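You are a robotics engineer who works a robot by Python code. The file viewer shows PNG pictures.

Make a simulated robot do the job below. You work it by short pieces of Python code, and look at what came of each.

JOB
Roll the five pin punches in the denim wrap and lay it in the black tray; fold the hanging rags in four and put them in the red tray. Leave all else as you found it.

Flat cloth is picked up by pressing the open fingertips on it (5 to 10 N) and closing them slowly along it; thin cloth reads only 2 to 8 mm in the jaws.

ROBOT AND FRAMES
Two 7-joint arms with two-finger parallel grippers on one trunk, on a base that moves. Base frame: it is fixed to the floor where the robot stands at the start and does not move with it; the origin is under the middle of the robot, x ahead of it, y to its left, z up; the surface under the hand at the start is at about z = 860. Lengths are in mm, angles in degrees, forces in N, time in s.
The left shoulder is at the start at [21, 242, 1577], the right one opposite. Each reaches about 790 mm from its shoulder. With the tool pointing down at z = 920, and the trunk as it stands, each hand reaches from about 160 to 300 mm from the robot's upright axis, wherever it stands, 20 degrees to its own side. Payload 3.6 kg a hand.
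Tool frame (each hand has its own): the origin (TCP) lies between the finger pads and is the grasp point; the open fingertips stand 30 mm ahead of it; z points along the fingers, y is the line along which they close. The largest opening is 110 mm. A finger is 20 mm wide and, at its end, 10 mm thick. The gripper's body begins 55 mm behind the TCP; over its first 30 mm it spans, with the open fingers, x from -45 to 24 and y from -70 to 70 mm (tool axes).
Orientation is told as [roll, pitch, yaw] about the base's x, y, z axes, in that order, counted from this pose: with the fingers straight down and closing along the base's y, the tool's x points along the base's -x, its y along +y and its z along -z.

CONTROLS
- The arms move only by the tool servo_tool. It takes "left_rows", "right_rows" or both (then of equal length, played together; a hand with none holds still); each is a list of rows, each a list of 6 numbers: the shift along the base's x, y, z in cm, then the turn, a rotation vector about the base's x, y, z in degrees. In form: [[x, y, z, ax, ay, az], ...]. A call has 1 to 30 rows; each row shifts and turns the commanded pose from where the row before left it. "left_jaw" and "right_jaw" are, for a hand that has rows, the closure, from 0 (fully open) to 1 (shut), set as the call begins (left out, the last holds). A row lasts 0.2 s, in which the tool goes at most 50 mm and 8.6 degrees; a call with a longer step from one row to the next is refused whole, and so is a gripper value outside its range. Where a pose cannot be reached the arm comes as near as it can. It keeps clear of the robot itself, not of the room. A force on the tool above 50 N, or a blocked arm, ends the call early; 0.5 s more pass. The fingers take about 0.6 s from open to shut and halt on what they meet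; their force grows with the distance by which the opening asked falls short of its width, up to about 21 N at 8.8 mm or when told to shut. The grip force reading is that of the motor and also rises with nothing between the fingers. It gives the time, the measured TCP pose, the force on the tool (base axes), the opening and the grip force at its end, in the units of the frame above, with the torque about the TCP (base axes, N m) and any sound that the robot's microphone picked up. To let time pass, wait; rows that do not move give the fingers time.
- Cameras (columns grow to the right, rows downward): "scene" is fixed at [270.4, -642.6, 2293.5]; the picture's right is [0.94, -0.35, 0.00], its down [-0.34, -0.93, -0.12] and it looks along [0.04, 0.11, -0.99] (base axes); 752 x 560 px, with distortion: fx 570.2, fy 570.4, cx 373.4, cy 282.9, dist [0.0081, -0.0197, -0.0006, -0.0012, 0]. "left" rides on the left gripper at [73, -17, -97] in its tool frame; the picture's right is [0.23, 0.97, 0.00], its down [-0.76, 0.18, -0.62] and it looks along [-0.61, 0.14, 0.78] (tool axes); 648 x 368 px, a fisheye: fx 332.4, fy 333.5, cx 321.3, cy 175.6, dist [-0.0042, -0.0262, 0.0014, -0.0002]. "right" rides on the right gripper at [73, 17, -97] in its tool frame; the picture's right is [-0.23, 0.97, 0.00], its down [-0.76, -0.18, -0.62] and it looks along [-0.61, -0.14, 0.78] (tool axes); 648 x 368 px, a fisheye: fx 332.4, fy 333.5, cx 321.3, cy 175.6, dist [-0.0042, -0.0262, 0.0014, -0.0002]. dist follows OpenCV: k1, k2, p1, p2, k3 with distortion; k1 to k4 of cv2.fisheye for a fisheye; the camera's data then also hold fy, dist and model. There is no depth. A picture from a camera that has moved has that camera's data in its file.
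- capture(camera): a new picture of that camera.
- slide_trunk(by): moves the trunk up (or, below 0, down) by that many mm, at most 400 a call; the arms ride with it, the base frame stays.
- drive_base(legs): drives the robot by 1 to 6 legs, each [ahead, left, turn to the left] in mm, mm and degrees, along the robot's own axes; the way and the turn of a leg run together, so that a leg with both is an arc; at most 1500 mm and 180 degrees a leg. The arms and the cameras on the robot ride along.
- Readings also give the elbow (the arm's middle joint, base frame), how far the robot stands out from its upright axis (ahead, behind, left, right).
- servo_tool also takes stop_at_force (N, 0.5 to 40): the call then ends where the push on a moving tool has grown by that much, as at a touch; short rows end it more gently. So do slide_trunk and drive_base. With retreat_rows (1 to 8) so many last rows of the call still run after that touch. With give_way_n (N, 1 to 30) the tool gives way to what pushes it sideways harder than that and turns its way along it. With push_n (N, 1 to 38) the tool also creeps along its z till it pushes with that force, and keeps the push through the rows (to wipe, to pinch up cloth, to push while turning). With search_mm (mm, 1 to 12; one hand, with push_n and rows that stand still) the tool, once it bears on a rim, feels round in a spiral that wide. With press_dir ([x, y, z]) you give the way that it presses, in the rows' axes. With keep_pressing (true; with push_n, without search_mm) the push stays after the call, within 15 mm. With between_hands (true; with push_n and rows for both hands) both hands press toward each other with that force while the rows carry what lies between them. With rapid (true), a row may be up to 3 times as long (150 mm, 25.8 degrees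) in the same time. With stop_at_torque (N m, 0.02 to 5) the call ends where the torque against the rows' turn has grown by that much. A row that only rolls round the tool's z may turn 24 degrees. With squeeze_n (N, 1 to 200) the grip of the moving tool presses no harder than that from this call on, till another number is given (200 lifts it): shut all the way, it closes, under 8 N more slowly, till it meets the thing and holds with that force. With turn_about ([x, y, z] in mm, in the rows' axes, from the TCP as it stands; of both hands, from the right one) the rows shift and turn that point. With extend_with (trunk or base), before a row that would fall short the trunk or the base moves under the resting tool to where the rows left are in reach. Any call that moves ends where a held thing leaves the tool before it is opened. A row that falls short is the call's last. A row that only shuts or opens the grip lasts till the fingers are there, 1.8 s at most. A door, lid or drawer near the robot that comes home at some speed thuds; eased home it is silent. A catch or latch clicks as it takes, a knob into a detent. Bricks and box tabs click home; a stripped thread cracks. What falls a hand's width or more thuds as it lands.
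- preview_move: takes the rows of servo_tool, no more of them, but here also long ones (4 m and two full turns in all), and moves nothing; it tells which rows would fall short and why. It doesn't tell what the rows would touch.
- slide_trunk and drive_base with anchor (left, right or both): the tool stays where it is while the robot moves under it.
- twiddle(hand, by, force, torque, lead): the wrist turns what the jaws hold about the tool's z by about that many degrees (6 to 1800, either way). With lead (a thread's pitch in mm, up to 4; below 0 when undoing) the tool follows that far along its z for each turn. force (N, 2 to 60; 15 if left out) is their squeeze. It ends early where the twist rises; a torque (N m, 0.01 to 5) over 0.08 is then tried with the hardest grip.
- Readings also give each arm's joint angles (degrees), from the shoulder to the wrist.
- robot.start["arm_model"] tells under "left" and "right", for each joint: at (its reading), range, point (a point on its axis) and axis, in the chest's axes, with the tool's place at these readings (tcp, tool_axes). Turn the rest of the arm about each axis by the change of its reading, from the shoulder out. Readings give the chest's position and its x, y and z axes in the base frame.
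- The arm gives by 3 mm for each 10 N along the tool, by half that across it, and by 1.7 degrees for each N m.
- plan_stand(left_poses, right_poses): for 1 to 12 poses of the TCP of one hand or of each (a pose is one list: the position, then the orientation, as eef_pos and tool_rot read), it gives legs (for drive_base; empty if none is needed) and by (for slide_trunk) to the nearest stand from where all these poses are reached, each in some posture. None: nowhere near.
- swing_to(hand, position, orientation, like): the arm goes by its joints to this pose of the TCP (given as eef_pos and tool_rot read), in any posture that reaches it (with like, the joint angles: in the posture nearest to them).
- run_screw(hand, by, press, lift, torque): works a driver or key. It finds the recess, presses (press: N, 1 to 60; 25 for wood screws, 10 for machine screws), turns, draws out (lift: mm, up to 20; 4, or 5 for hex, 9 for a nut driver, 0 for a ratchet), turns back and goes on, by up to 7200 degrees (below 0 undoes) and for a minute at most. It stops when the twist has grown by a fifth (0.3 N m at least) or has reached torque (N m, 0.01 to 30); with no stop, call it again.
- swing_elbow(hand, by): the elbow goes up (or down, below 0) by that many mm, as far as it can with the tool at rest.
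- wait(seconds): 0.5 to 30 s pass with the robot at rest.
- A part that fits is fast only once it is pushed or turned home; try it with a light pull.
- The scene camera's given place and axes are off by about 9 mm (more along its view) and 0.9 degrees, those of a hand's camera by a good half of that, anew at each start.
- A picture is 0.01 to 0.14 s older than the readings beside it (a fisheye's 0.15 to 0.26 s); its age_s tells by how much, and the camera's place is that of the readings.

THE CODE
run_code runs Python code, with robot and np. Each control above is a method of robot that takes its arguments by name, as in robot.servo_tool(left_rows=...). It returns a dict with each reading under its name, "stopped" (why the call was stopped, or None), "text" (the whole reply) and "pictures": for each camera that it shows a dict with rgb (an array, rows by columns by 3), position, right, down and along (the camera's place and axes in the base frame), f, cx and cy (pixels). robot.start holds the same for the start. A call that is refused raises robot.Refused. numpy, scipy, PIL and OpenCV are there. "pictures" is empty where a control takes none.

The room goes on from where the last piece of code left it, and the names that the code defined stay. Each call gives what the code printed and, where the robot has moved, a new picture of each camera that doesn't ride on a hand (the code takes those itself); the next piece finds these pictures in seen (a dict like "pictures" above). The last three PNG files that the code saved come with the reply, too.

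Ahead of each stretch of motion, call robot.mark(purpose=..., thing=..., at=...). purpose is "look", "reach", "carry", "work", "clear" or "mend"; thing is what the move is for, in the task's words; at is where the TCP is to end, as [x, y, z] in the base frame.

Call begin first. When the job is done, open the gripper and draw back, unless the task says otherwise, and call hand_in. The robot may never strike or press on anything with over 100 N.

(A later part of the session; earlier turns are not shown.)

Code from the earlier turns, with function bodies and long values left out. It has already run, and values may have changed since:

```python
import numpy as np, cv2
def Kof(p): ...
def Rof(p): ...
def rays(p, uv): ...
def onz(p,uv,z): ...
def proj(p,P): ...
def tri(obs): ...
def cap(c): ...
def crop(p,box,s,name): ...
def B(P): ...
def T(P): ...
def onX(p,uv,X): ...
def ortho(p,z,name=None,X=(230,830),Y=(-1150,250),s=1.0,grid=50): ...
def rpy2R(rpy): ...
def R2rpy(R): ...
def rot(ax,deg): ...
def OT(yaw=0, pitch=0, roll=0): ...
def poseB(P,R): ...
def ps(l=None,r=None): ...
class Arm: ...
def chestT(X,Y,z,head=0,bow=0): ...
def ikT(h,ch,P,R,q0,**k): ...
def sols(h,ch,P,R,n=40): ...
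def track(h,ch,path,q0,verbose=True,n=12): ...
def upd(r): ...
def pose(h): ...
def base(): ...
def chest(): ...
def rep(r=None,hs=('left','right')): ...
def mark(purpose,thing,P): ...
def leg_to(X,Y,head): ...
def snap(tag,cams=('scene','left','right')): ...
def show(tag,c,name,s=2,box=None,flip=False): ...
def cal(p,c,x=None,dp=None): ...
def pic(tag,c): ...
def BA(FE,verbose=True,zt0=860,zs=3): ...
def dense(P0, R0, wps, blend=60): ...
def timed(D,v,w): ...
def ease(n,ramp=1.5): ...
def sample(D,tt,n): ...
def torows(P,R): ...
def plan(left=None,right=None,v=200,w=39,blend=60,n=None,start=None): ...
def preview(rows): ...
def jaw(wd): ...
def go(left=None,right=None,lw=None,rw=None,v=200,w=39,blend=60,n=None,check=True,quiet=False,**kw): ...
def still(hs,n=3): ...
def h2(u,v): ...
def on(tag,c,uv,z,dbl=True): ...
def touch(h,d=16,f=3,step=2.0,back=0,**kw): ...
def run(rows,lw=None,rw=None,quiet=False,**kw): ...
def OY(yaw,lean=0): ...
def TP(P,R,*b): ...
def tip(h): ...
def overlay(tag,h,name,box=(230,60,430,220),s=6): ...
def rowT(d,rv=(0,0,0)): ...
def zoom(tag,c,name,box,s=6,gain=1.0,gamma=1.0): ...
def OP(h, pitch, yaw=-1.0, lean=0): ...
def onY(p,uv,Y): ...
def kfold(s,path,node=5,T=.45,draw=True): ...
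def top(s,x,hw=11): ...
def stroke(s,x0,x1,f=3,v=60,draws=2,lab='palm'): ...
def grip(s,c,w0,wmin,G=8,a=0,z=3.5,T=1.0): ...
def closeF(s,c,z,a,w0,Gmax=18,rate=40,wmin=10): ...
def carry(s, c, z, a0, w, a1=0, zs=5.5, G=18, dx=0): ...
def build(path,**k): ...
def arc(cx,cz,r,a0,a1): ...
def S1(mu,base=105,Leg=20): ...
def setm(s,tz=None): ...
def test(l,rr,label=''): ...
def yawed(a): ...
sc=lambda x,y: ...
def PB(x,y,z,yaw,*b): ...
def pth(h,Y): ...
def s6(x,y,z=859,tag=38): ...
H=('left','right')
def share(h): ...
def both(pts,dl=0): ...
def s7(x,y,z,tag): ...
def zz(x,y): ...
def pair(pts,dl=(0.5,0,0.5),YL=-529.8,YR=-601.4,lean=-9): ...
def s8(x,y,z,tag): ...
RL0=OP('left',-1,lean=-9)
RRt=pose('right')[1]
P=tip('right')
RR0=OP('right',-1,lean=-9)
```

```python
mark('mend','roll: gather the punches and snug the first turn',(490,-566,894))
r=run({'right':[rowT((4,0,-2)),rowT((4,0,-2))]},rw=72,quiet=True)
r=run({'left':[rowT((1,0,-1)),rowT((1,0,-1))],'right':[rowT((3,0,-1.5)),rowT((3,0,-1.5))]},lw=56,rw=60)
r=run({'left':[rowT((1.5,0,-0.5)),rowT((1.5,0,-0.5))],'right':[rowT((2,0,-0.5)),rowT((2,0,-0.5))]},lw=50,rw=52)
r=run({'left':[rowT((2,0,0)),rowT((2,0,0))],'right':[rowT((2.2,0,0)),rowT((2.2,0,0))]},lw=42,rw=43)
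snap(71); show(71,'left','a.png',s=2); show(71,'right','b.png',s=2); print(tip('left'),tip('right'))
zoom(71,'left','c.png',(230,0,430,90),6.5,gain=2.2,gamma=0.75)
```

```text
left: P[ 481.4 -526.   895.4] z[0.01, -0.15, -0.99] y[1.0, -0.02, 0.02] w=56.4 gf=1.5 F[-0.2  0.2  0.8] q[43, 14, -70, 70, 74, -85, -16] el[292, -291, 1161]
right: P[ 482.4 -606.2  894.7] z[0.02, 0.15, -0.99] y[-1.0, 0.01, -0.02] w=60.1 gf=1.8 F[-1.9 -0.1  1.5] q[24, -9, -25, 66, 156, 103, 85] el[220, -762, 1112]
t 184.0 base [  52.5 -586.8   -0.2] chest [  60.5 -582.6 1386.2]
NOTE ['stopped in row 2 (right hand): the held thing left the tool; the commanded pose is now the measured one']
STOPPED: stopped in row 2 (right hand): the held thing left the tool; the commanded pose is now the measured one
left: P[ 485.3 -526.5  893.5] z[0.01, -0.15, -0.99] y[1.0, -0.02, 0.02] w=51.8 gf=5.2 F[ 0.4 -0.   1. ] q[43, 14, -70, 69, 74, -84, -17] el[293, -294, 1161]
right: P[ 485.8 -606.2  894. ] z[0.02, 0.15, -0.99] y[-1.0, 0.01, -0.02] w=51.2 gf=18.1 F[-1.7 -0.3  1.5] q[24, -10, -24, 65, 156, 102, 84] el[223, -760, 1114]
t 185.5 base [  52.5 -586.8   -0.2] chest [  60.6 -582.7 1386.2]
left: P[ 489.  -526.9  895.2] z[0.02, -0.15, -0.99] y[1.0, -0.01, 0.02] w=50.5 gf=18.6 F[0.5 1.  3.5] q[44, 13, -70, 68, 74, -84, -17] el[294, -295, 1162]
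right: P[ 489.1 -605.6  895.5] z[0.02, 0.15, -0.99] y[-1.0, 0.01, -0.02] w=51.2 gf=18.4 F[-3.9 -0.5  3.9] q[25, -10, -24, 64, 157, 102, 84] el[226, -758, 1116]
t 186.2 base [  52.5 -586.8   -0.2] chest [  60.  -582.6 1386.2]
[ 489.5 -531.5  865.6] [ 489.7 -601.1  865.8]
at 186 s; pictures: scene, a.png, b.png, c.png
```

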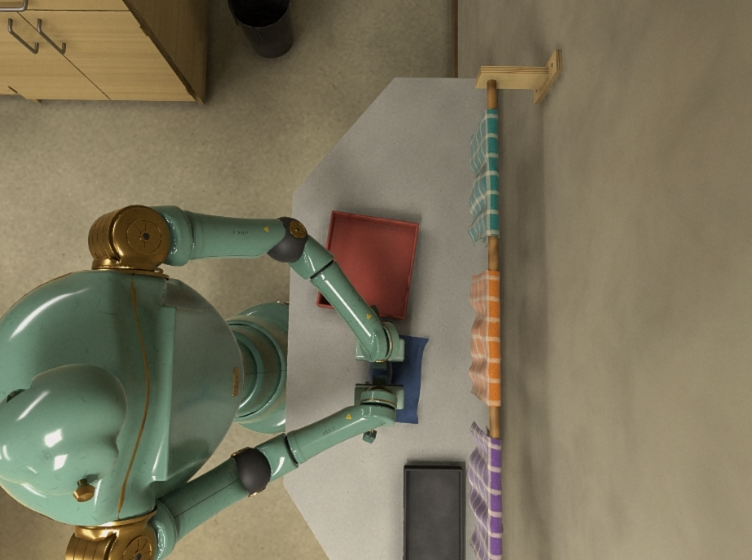

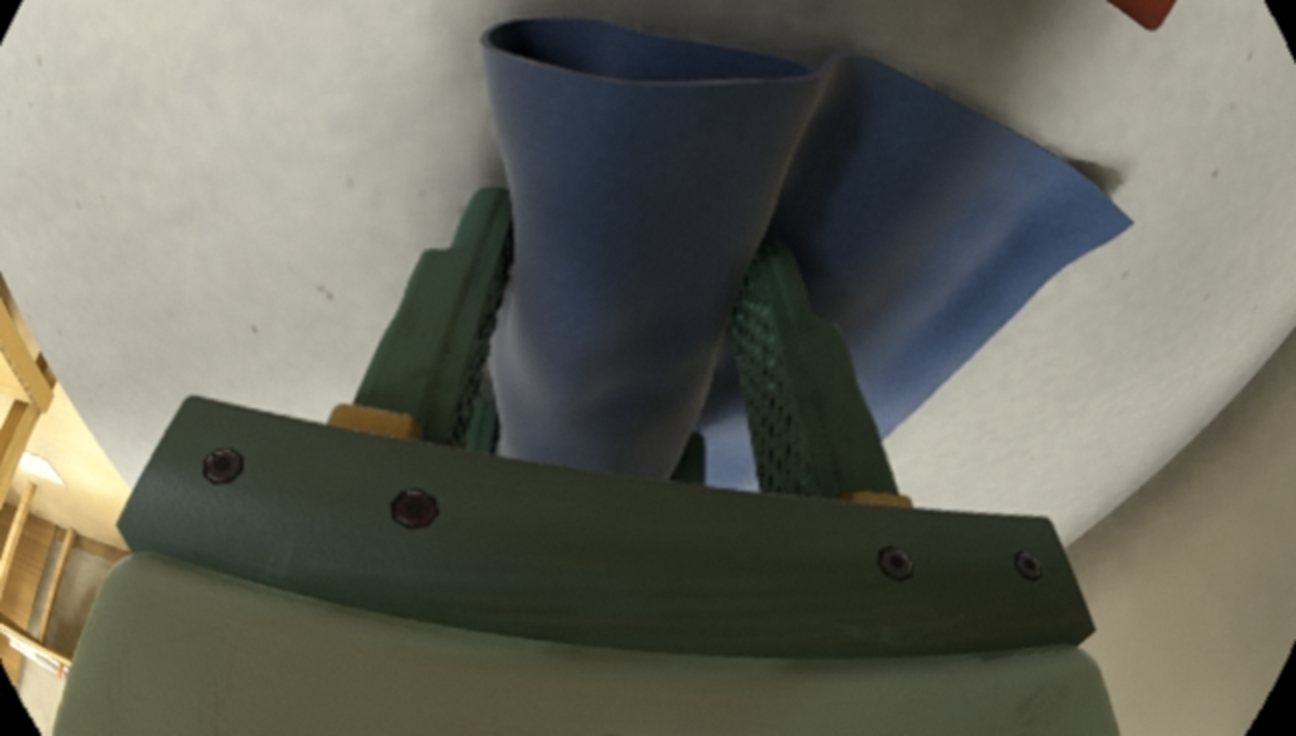

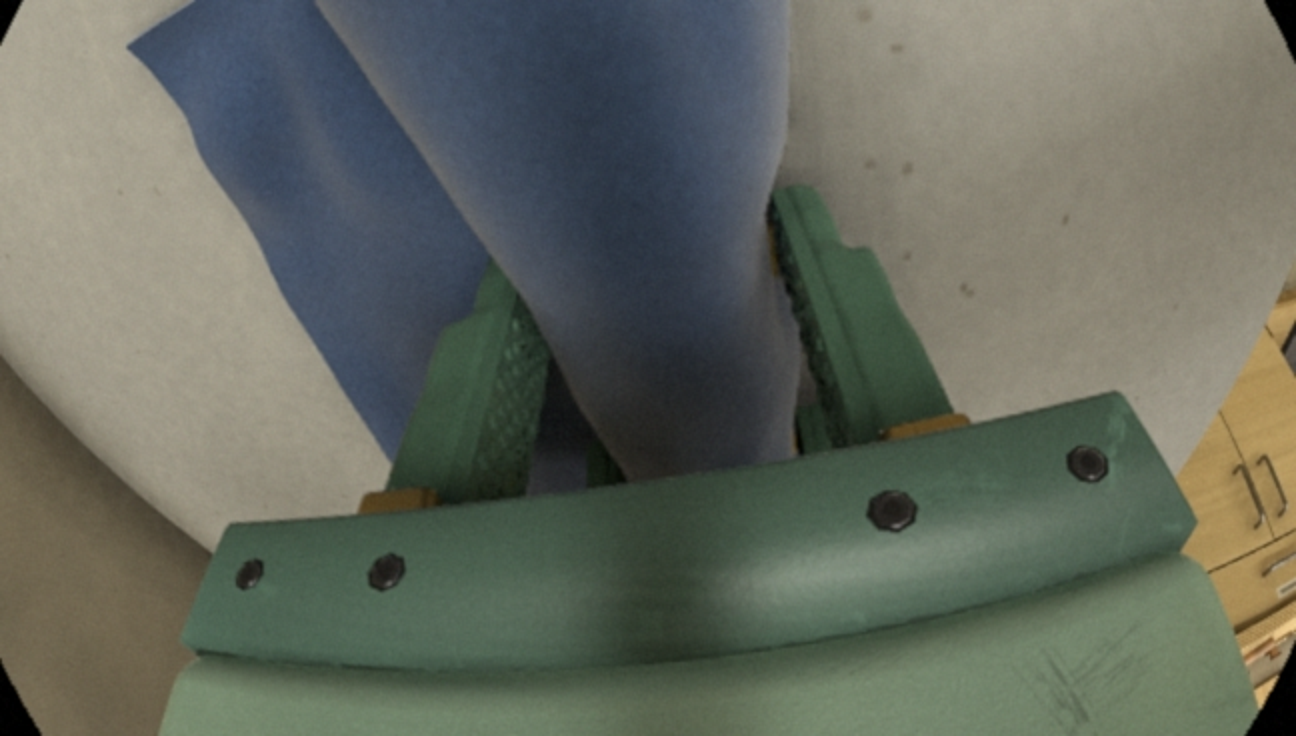

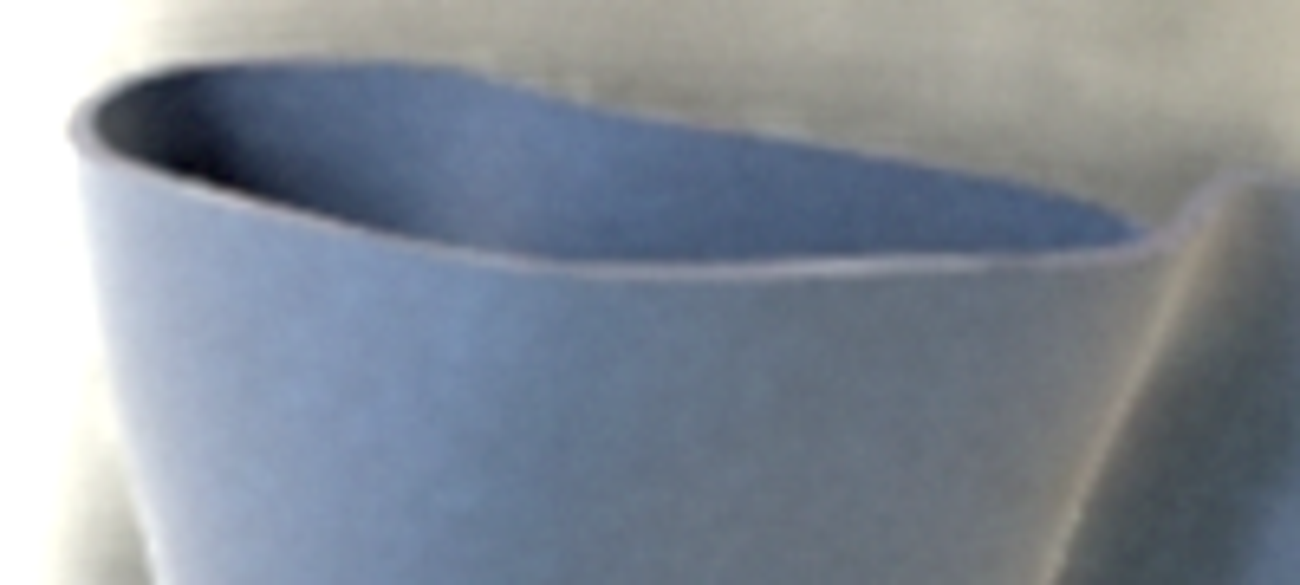

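```python
mark('work','roll: draw the tail to snug the first turn',(503,-566,892))
r=run({'left':[rowT((0,0,0),(0,0.8,0)),rowT((0,0,-1),(0,0.8,0))],'right':[rowT((0,0,0),(0,1,0)),rowT((0,0,-1),(0,1,0))]},lw=72,rw=72,quiet=True)
r=run(still(H,3),push_n=3)
r=run({'left':[rowT((2,0,0))]+[rowT((3,0,0))]*3+[[0]*6],'right':[rowT((3,0,0))]+[rowT((5,0,0))]*3+[[0]*6]},lw=108,rw=108,push_n=3)
snap(72); show(72,'left','a.png',s=2); show(72,'right','b.png',s=2); print(tip('left'),tip('right'))
zoom(72,'scene','c.png',(330,320,450,430),8,gain=1.7)
```

```text
left: P[ 489.1 -526.7  890.4] z[-0.01, -0.16, -0.99] y[1.0, -0.02, -0.01] w=71.6 gf=0.6 F[ 0.4 -0.1  1.2] q[44, 12, -69, 65, 75, -84, -19] el[296, -300, 1163]
right: P[ 490.3 -606.1  891.2] z[-0.01, 0.15, -0.99] y[-1.0, 0.01, 0.01] w=72.3 gf=0.3 F[ 0.1 -0.1  3. ] q[26, -10, -23, 61, 157, 102, 84] el[232, -756, 1120]
t 188.4 base [  52.5 -586.8   -0.2] chest [  60.7 -582.6 1386.2]
left: P[ 499.6 -526.8  890.2] z[-0.01, -0.16, -0.99] y[1.0, -0.02, -0.0] w=107.2 gf=0.1 F[-1.2  0.5  3.5] q[45, 11, -69, 62, 76, -83, -22] el[300, -308, 1166]
right: P[ 508.8 -605.5  891.3] z[-0.01, 0.15, -0.99] y[-1.0, 0.01, 0.01] w=107.9 gf=0.0 F[-1.   0.1  2.8] q[31, -12, -21, 54, 158, 99, 84] el[251, -749, 1134]
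t 189.7 base [  52.5 -586.8   -0.2] chest [  60.1 -582.4 1386.2]
[ 499.4 -531.5  860.6] [ 508.4 -601.   861.6]
at 190 s; pictures: scene, a.png, b.png, c.png
```

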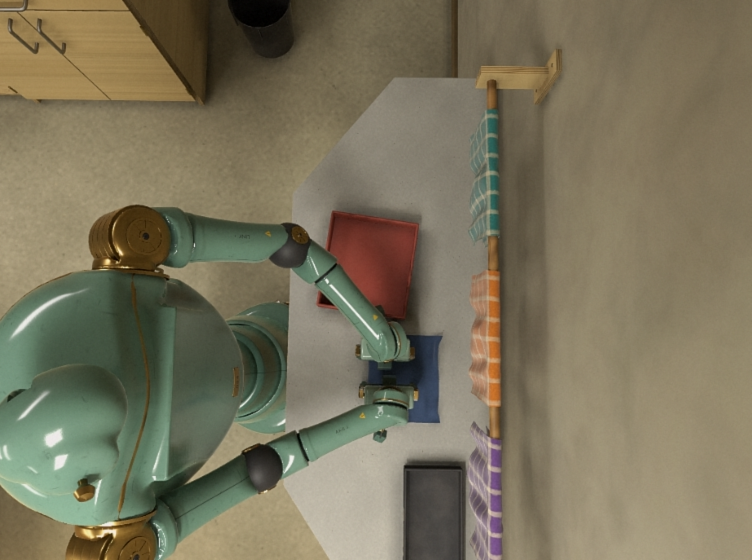

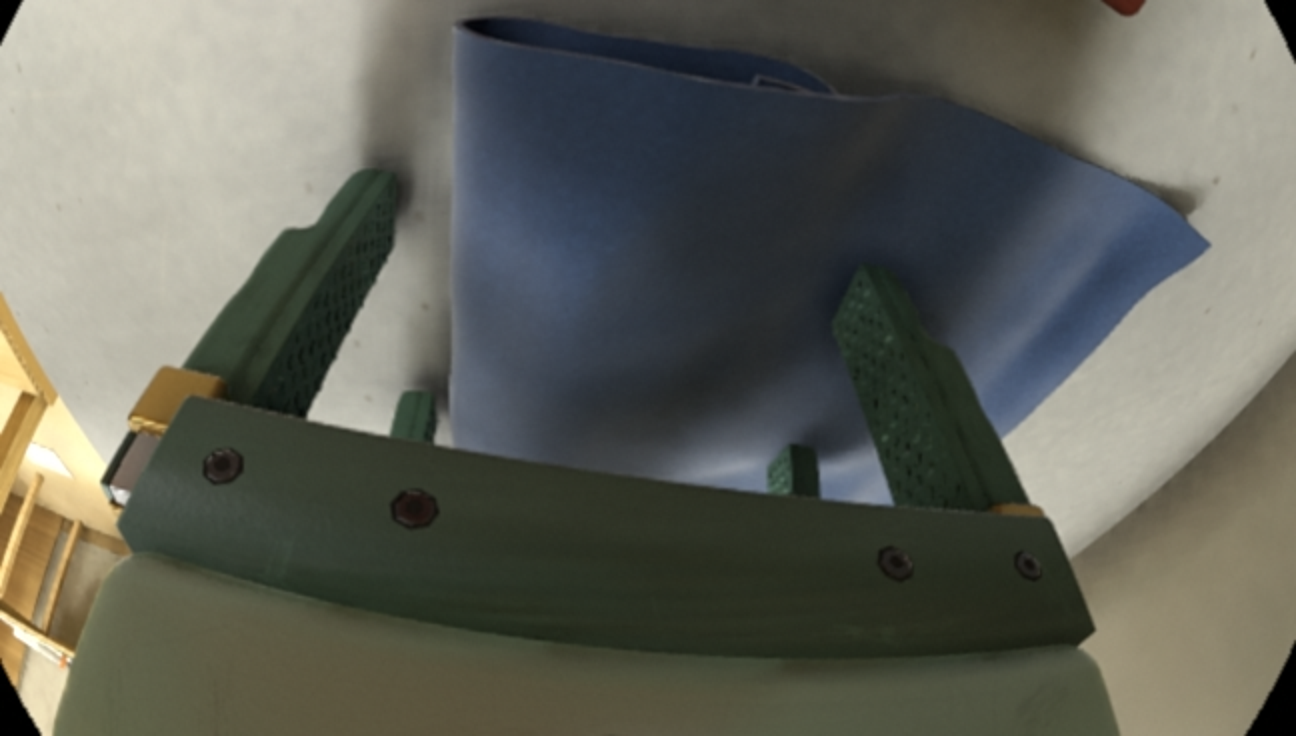

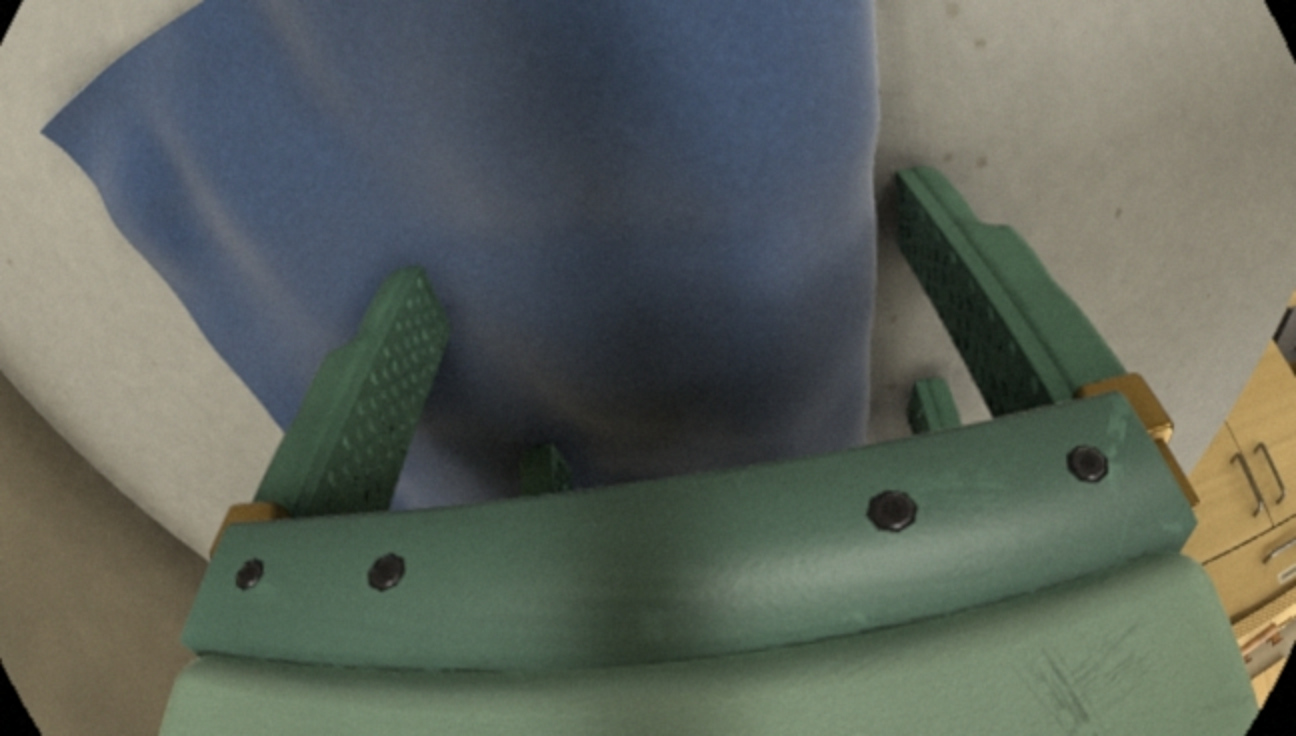

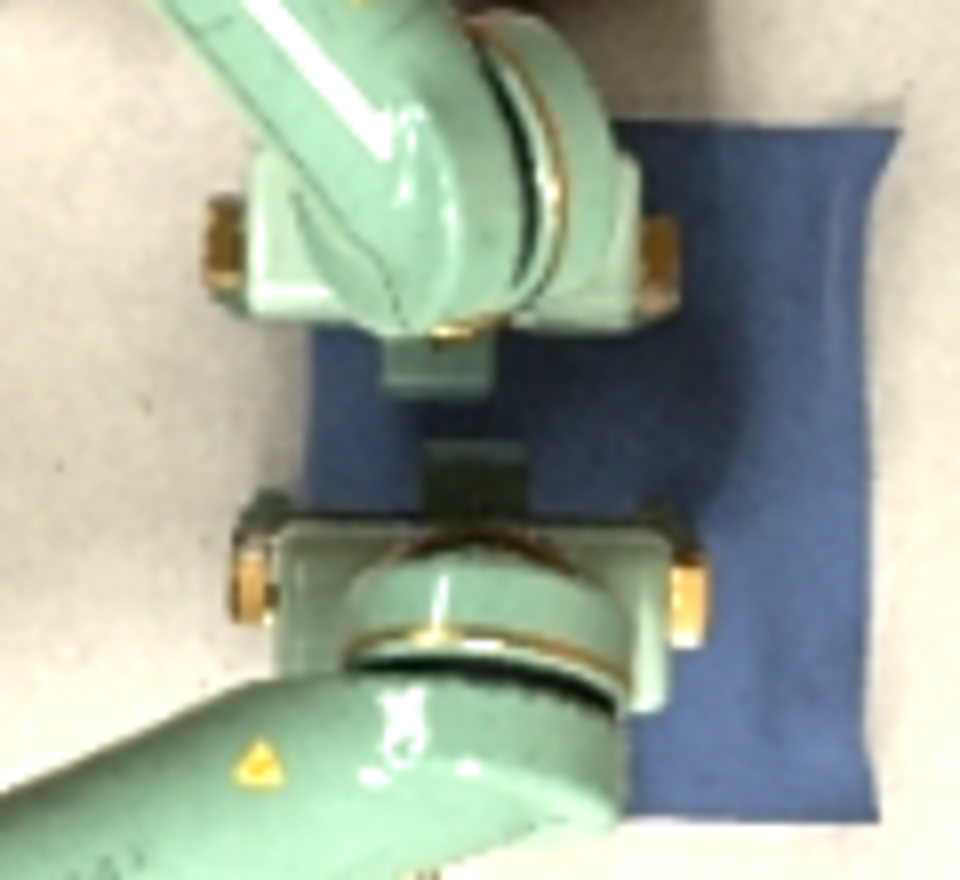

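```python
print('rear',on(72,'left',[(455,30),(452,300)],866)[:,:2].tolist(),on(72,'right',[(876,20),(875,280)],866)[:,:2].tolist())
print('bight',on(72,'left',[(835,92)],863),'flap end',onY(pic(72,'left'),[h2(757,78)],-487))
mark('work','roll: push the inner fold in and clamp',(488,-606,892))
r=go(right=[TP((507,-601,874),RR0),TP((497,-602,880),RR0),TP((495,-602,862.5),RR0)],v=50,rw=88,blend=8)
r=run({'right':[rowT((-1.5,0,0)),rowT((-1.5,0,0))]},rw=76,quiet=True)
r=run({'right':[rowT((-1,0,0)),rowT((-1,0,0))]},rw=65,quiet=True)
r=run({'right':[rowT((-0.7,0,0)),rowT((-0.7,0,0))]},rw=55)
snap(73); show(73,'left','a.png',s=2); show(73,'right','b.png',s=2); print(tip('left'),tip('right')); rep()
zoom(73,'scene','c.png',(330,320,450,430),8,gain=1.7)
```

```text
rear [[459.8366270801304, -487.8308080387343], [461.1548370458412, -556.4289818521657]] [[458.966552422862, -648.6677387749593], [461.24917415673787, -586.02425760482]]
bight [[ 531.2 -486.4  863. ]] flap end [[ 515.4 -487.   865. ]]
right: P[ 493.5 -607.3  890.8] z[0.02, 0.16, -0.99] y[-1.0, 0.02, -0.02] w=88.1 gf=0.1 F[-0.2  0.  -0.1] q[25, -11, -21, 62, 156, 100, 83] el[229, -754, 1118]
t 191.0 base [  52.5 -586.8   -0.2] chest [  60.4 -582.6 1386.2]
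right: P[ 487.4 -607.   892. ] z[0.02, 0.16, -0.99] y[-1.0, 0.02, -0.02] w=55.8 gf=1.3 F[2.1 0.8 1.1] q[24, -10, -24, 64, 157, 101, 85] el[223, -760, 1114]
t 193.8 base [  52.5 -586.8   -0.2] chest [  60.8 -582.8 1386.2]
[ 499.8 -532.6  860.1] [ 488.1 -602.2  862.4]
left: P[ 500.  -527.9  889.7] z[-0.0, -0.16, -0.99] y[1.0, -0.02, -0.0] w=107.6 gf=0.1 F[-0.9 -0.4  3.6] q[45, 11, -69, 62, 76, -83, -22] el[300, -308, 1165]
right: P[ 487.4 -607.   892. ] z[0.02, 0.16, -0.99] y[-1.0, 0.02, -0.02] w=55.8 gf=1.3 F[2.1 0.8 1.1] q[24, -10, -24, 64, 157, 101, 85] el[223, -760, 1114]
t 193.8 base [  52.5 -586.8   -0.2] chest [  60.8 -582.8 1386.2]
at 194 s; pictures: scene, a.png, b.png, c.png
```

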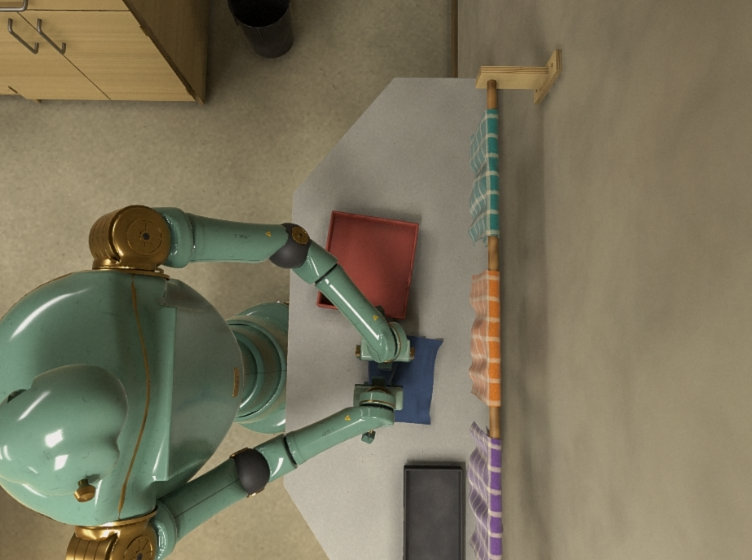

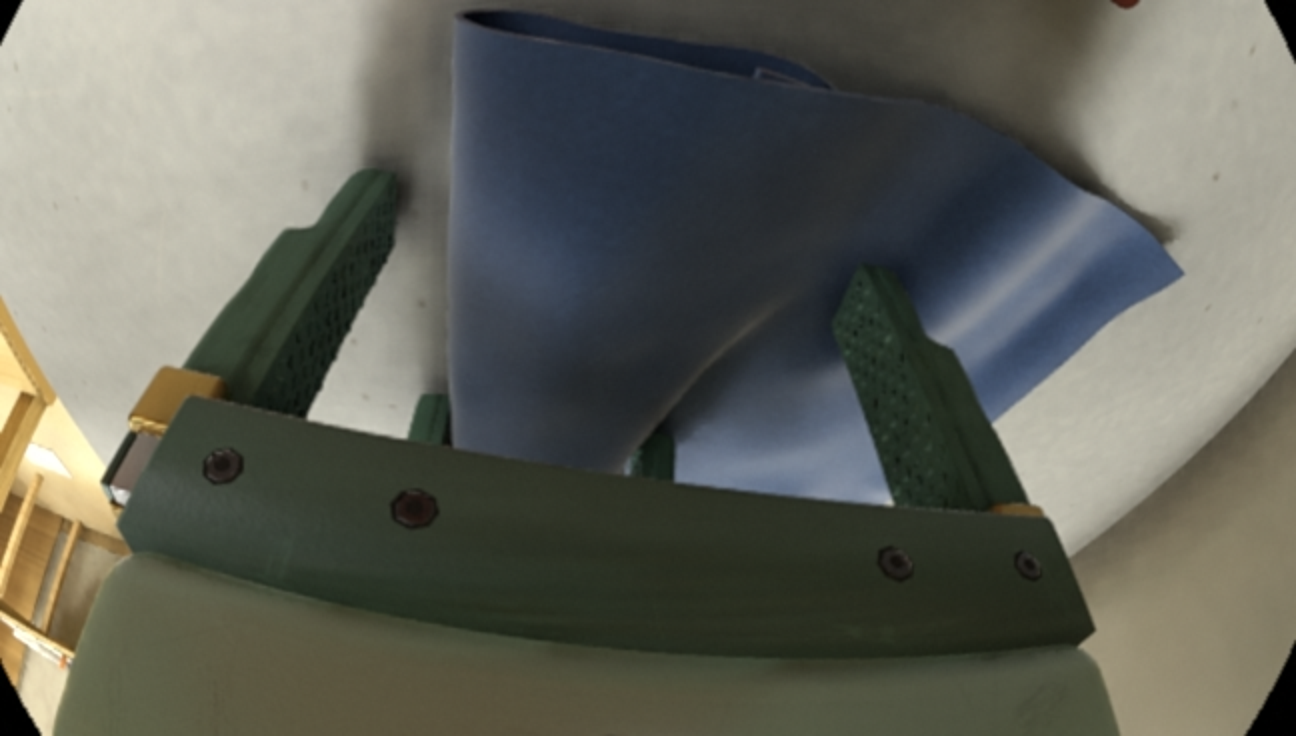

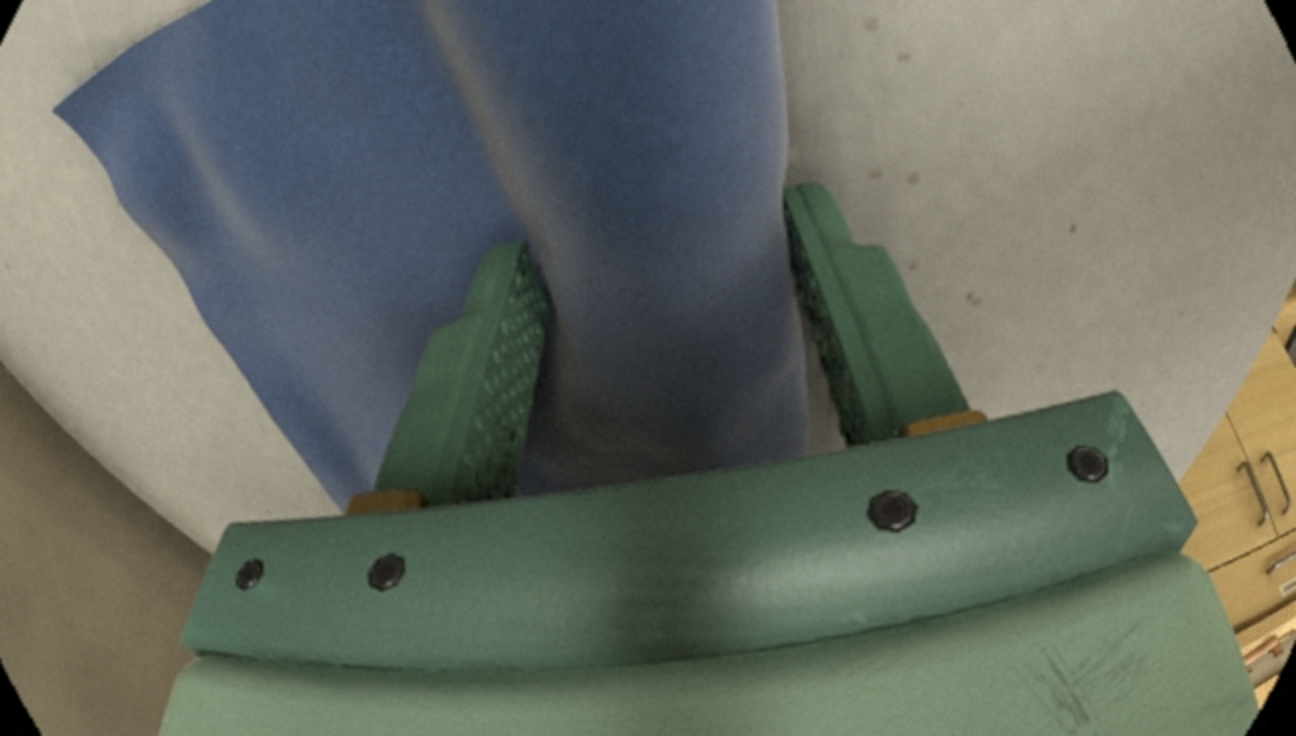

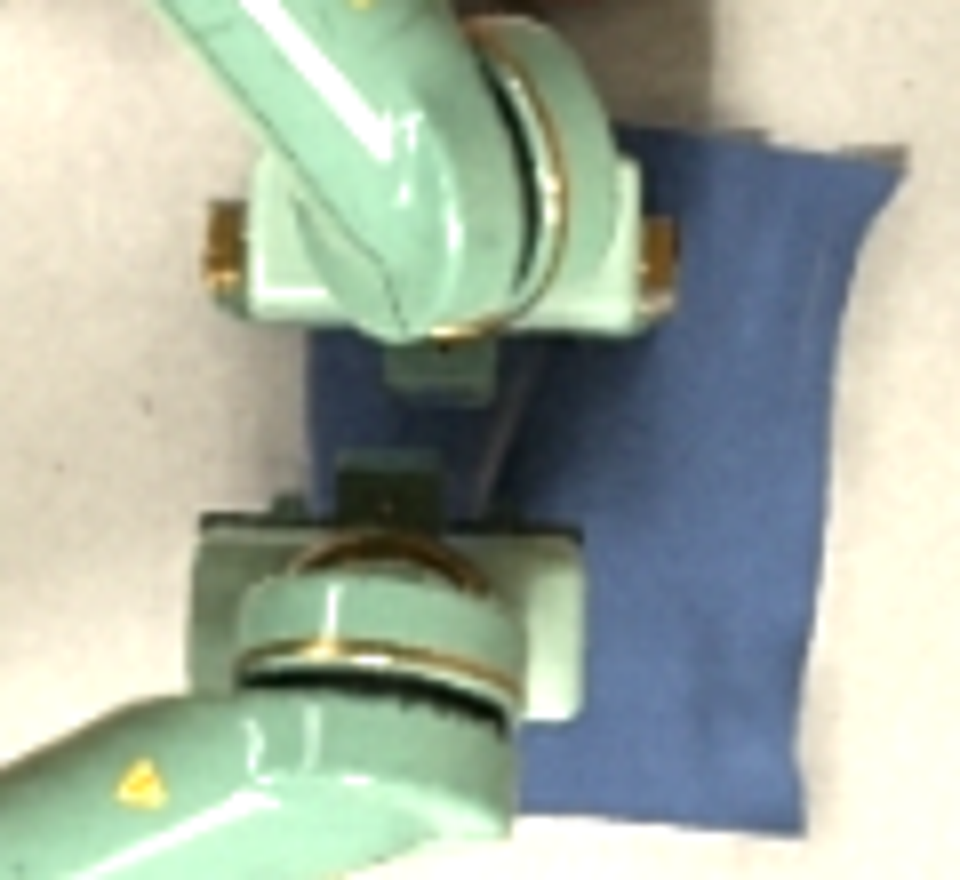

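```python
mark('work','roll: push the inner fold in and clamp',(488,-526,892))
r=run({'right':[rowT((1,0,0)),[0]*6]},rw=48)
r=go(left=[TP((499,-532,873),RL0),TP((495,-531,879),RL0),TP((494.5,-531,862),RL0)],v=50,lw=88,blend=8)
r=run({'left':[rowT((-1.2,0,0)),rowT((-1.2,0,0))]},lw=76,quiet=True)
r=run({'left':[rowT((-1,0,0)),rowT((-1,0,0))]},lw=65,quiet=True)
r=run({'left':[rowT((-0.5,0,0)),rowT((-0.5,0,0))]},lw=54)
snap(74); show(74,'left','a.png',s=2); show(74,'right','b.png',s=2); print(tip('left'),tip('right')); rep()
zoom(74,'left','c.png',(230,0,430,90),6.5,gain=2.2,gamma=0.75)
```

```text
right: P[ 487.9 -606.8  892.1] z[0.02, 0.16, -0.99] y[-1.0, 0.02, -0.02] w=53.1 gf=12.9 F[1.  0.6 1.7] q[25, -10, -24, 64, 157, 101, 85] el[224, -760, 1115]
t 194.7 base [  52.5 -586.8   -0.2] chest [  60.5 -582.7 1386.2]
left: P[ 494.5 -525.6  891.1] z[0.0, -0.15, -0.99] y[1.0, -0.02, 0.01] w=87.5 gf=0.0 F[-0.2  0.   0.2] q[44, 12, -69, 65, 75, -84, -20] el[297, -302, 1164]
t 196.0 base [  52.5 -586.8   -0.2] chest [  60.8 -582.7 1386.2]
left: P[ 489.4 -525.5  891. ] z[0.01, -0.15, -0.99] y[1.0, -0.01, 0.01] w=54.1 gf=1.0 F[0.8 0.3 0.6] q[44, 13, -70, 67, 74, -84, -18] el[294, -298, 1162]
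t 199.5 base [  52.5 -586.8   -0.2] chest [  61.  -582.7 1386.2]
[ 489.6 -530.   861.3] [ 489.2 -601.7  862.2]
left: P[ 489.4 -525.5  891. ] z[0.01, -0.15, -0.99] y[1.0, -0.01, 0.01] w=54.1 gf=1.0 F[0.8 0.3 0.6] q[44, 13, -70, 67, 74, -84, -18] el[294, -298, 1162]
right: P[ 488.7 -606.4  891.8] z[0.02, 0.16, -0.99] y[-1.0, 0.02, -0.02] w=51.5 gf=9.8 F[ 0.3 -0.3  1.1] q[25, -10, -24, 64, 157, 101, 85] el[225, -760, 1115]
t 199.5 base [  52.5 -586.8   -0.2] chest [  61.  -582.7 1386.2]
at 200 s; pictures: scene, a.png, b.png, c.png
```

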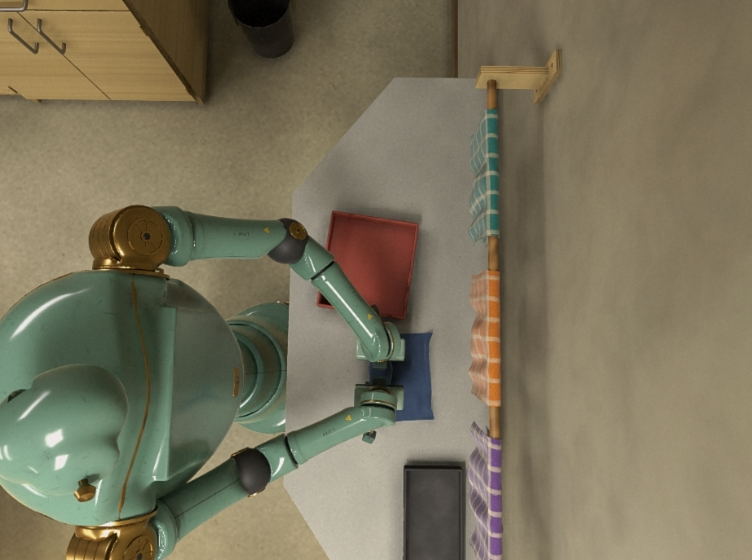

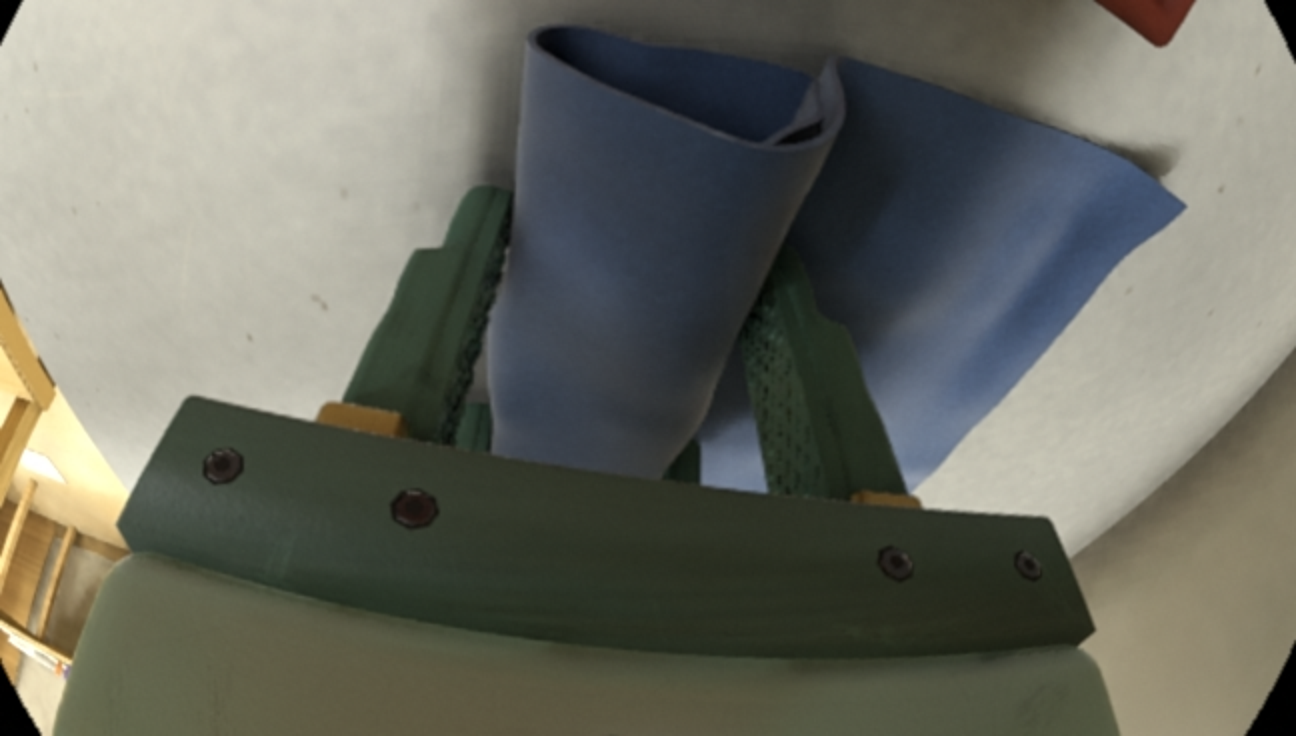

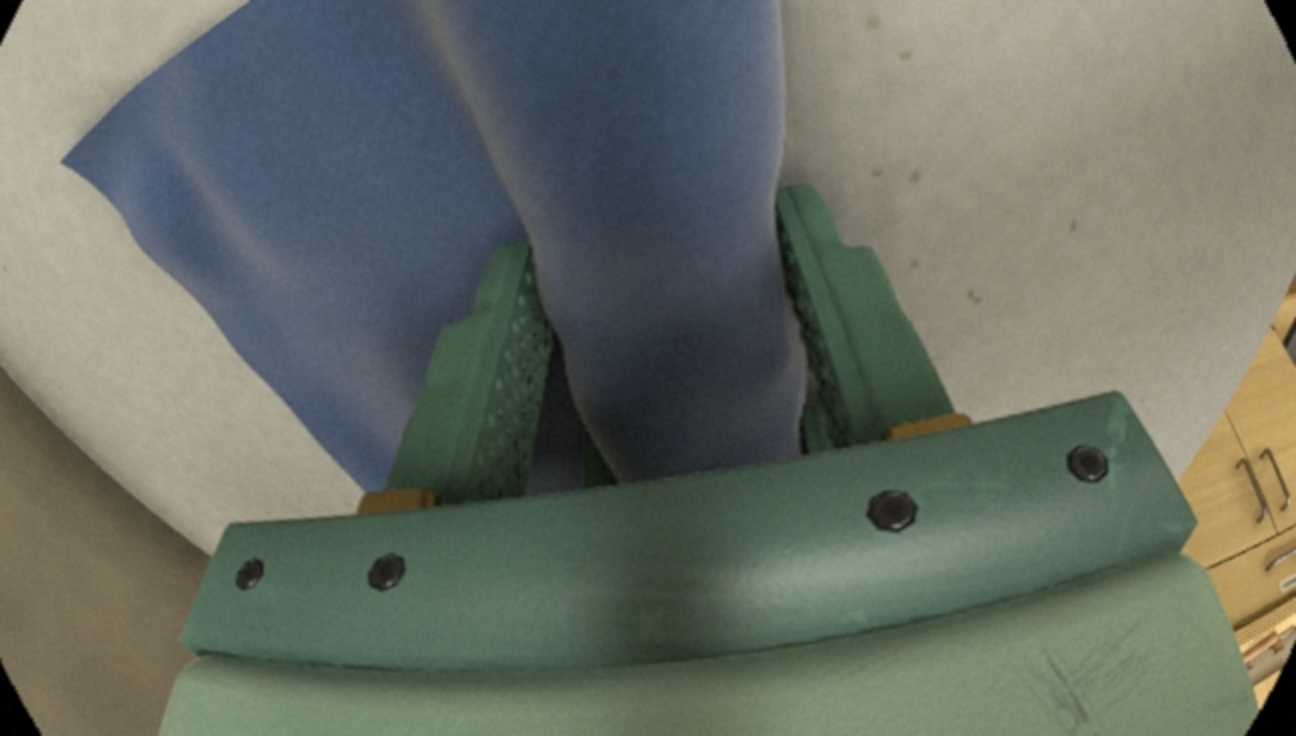

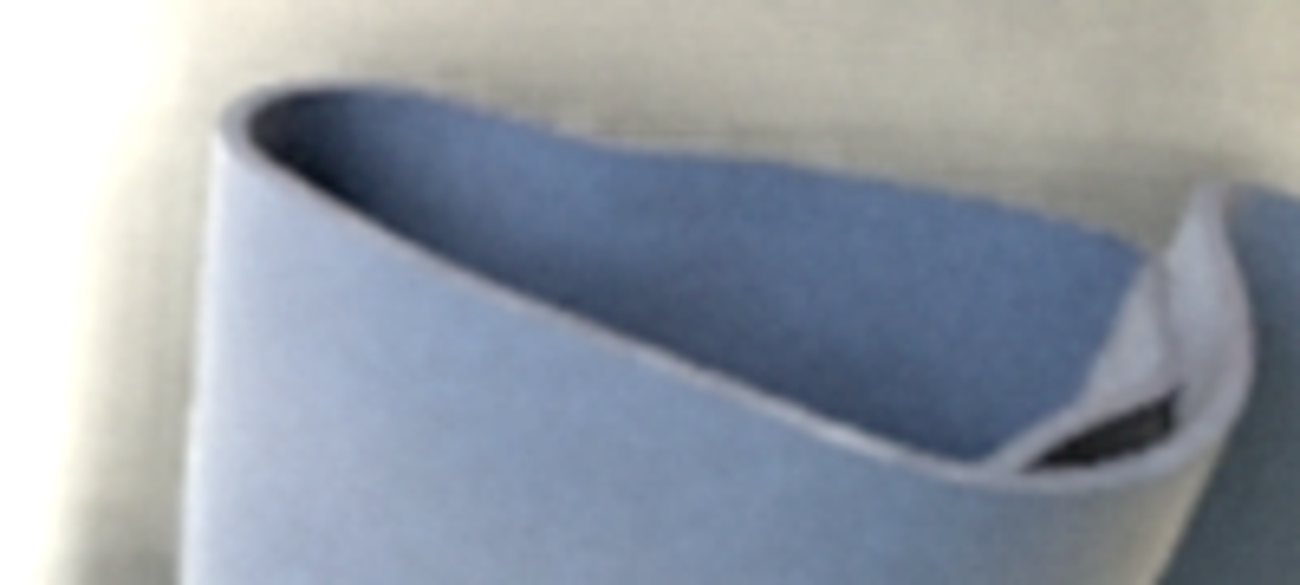

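```python
mark('work','roll: clamp the bundle',(489,-566,892))
r=run(still(H,2),lw=40,rw=41)
r=run(still(H,3),lw=22,rw=23)
snap(75); show(75,'left','a.png',s=2); show(75,'right','b.png',s=2); print(tip('left'),tip('right'))
zoom(75,'left','c.png',(230,0,430,110),6.5,gain=2.2,gamma=0.75)
```

```text
left: P[ 489.6 -525.2  891.1] z[0.01, -0.15, -0.99] y[1.0, -0.02, 0.01] w=50.8 gf=20.1 F[2.6 0.1 1.1] q[44, 13, -70, 67, 74, -84, -18] el[294, -297, 1162]
right: P[ 488.7 -606.4  891.8] z[0.02, 0.16, -0.99] y[-1.0, 0.02, -0.02] w=51.2 gf=19.9 F[-1.6 -0.4  1.4] q[25, -10, -24, 64, 157, 101, 85] el[225, -760, 1115]
t 200.3 base [  52.5 -586.8   -0.2] chest [  60.9 -582.7 1386.2]
left: P[ 489.6 -525.2  891.2] z[0.01, -0.15, -0.99] y[1.0, -0.02, 0.01] w=50.8 gf=20.1 F[2.6 0.  1.6] q[44, 13, -70, 67, 74, -84, -18] el[294, -297, 1162]
right: P[ 488.7 -606.5  891.8] z[0.02, 0.16, -0.99] y[-1.0, 0.02, -0.02] w=51.2 gf=20.3 F[-1.7 -0.1  1.6] q[25, -10, -24, 64, 157, 101, 85] el[225, -760, 1115]
t 201.1 base [  52.5 -586.8   -0.2] chest [  60.7 -582.6 1386.2]
[ 489.9 -529.7  861.5] [ 489.3 -601.8  862.2]
at 201 s; pictures: scene, a.png, b.png, c.png
```

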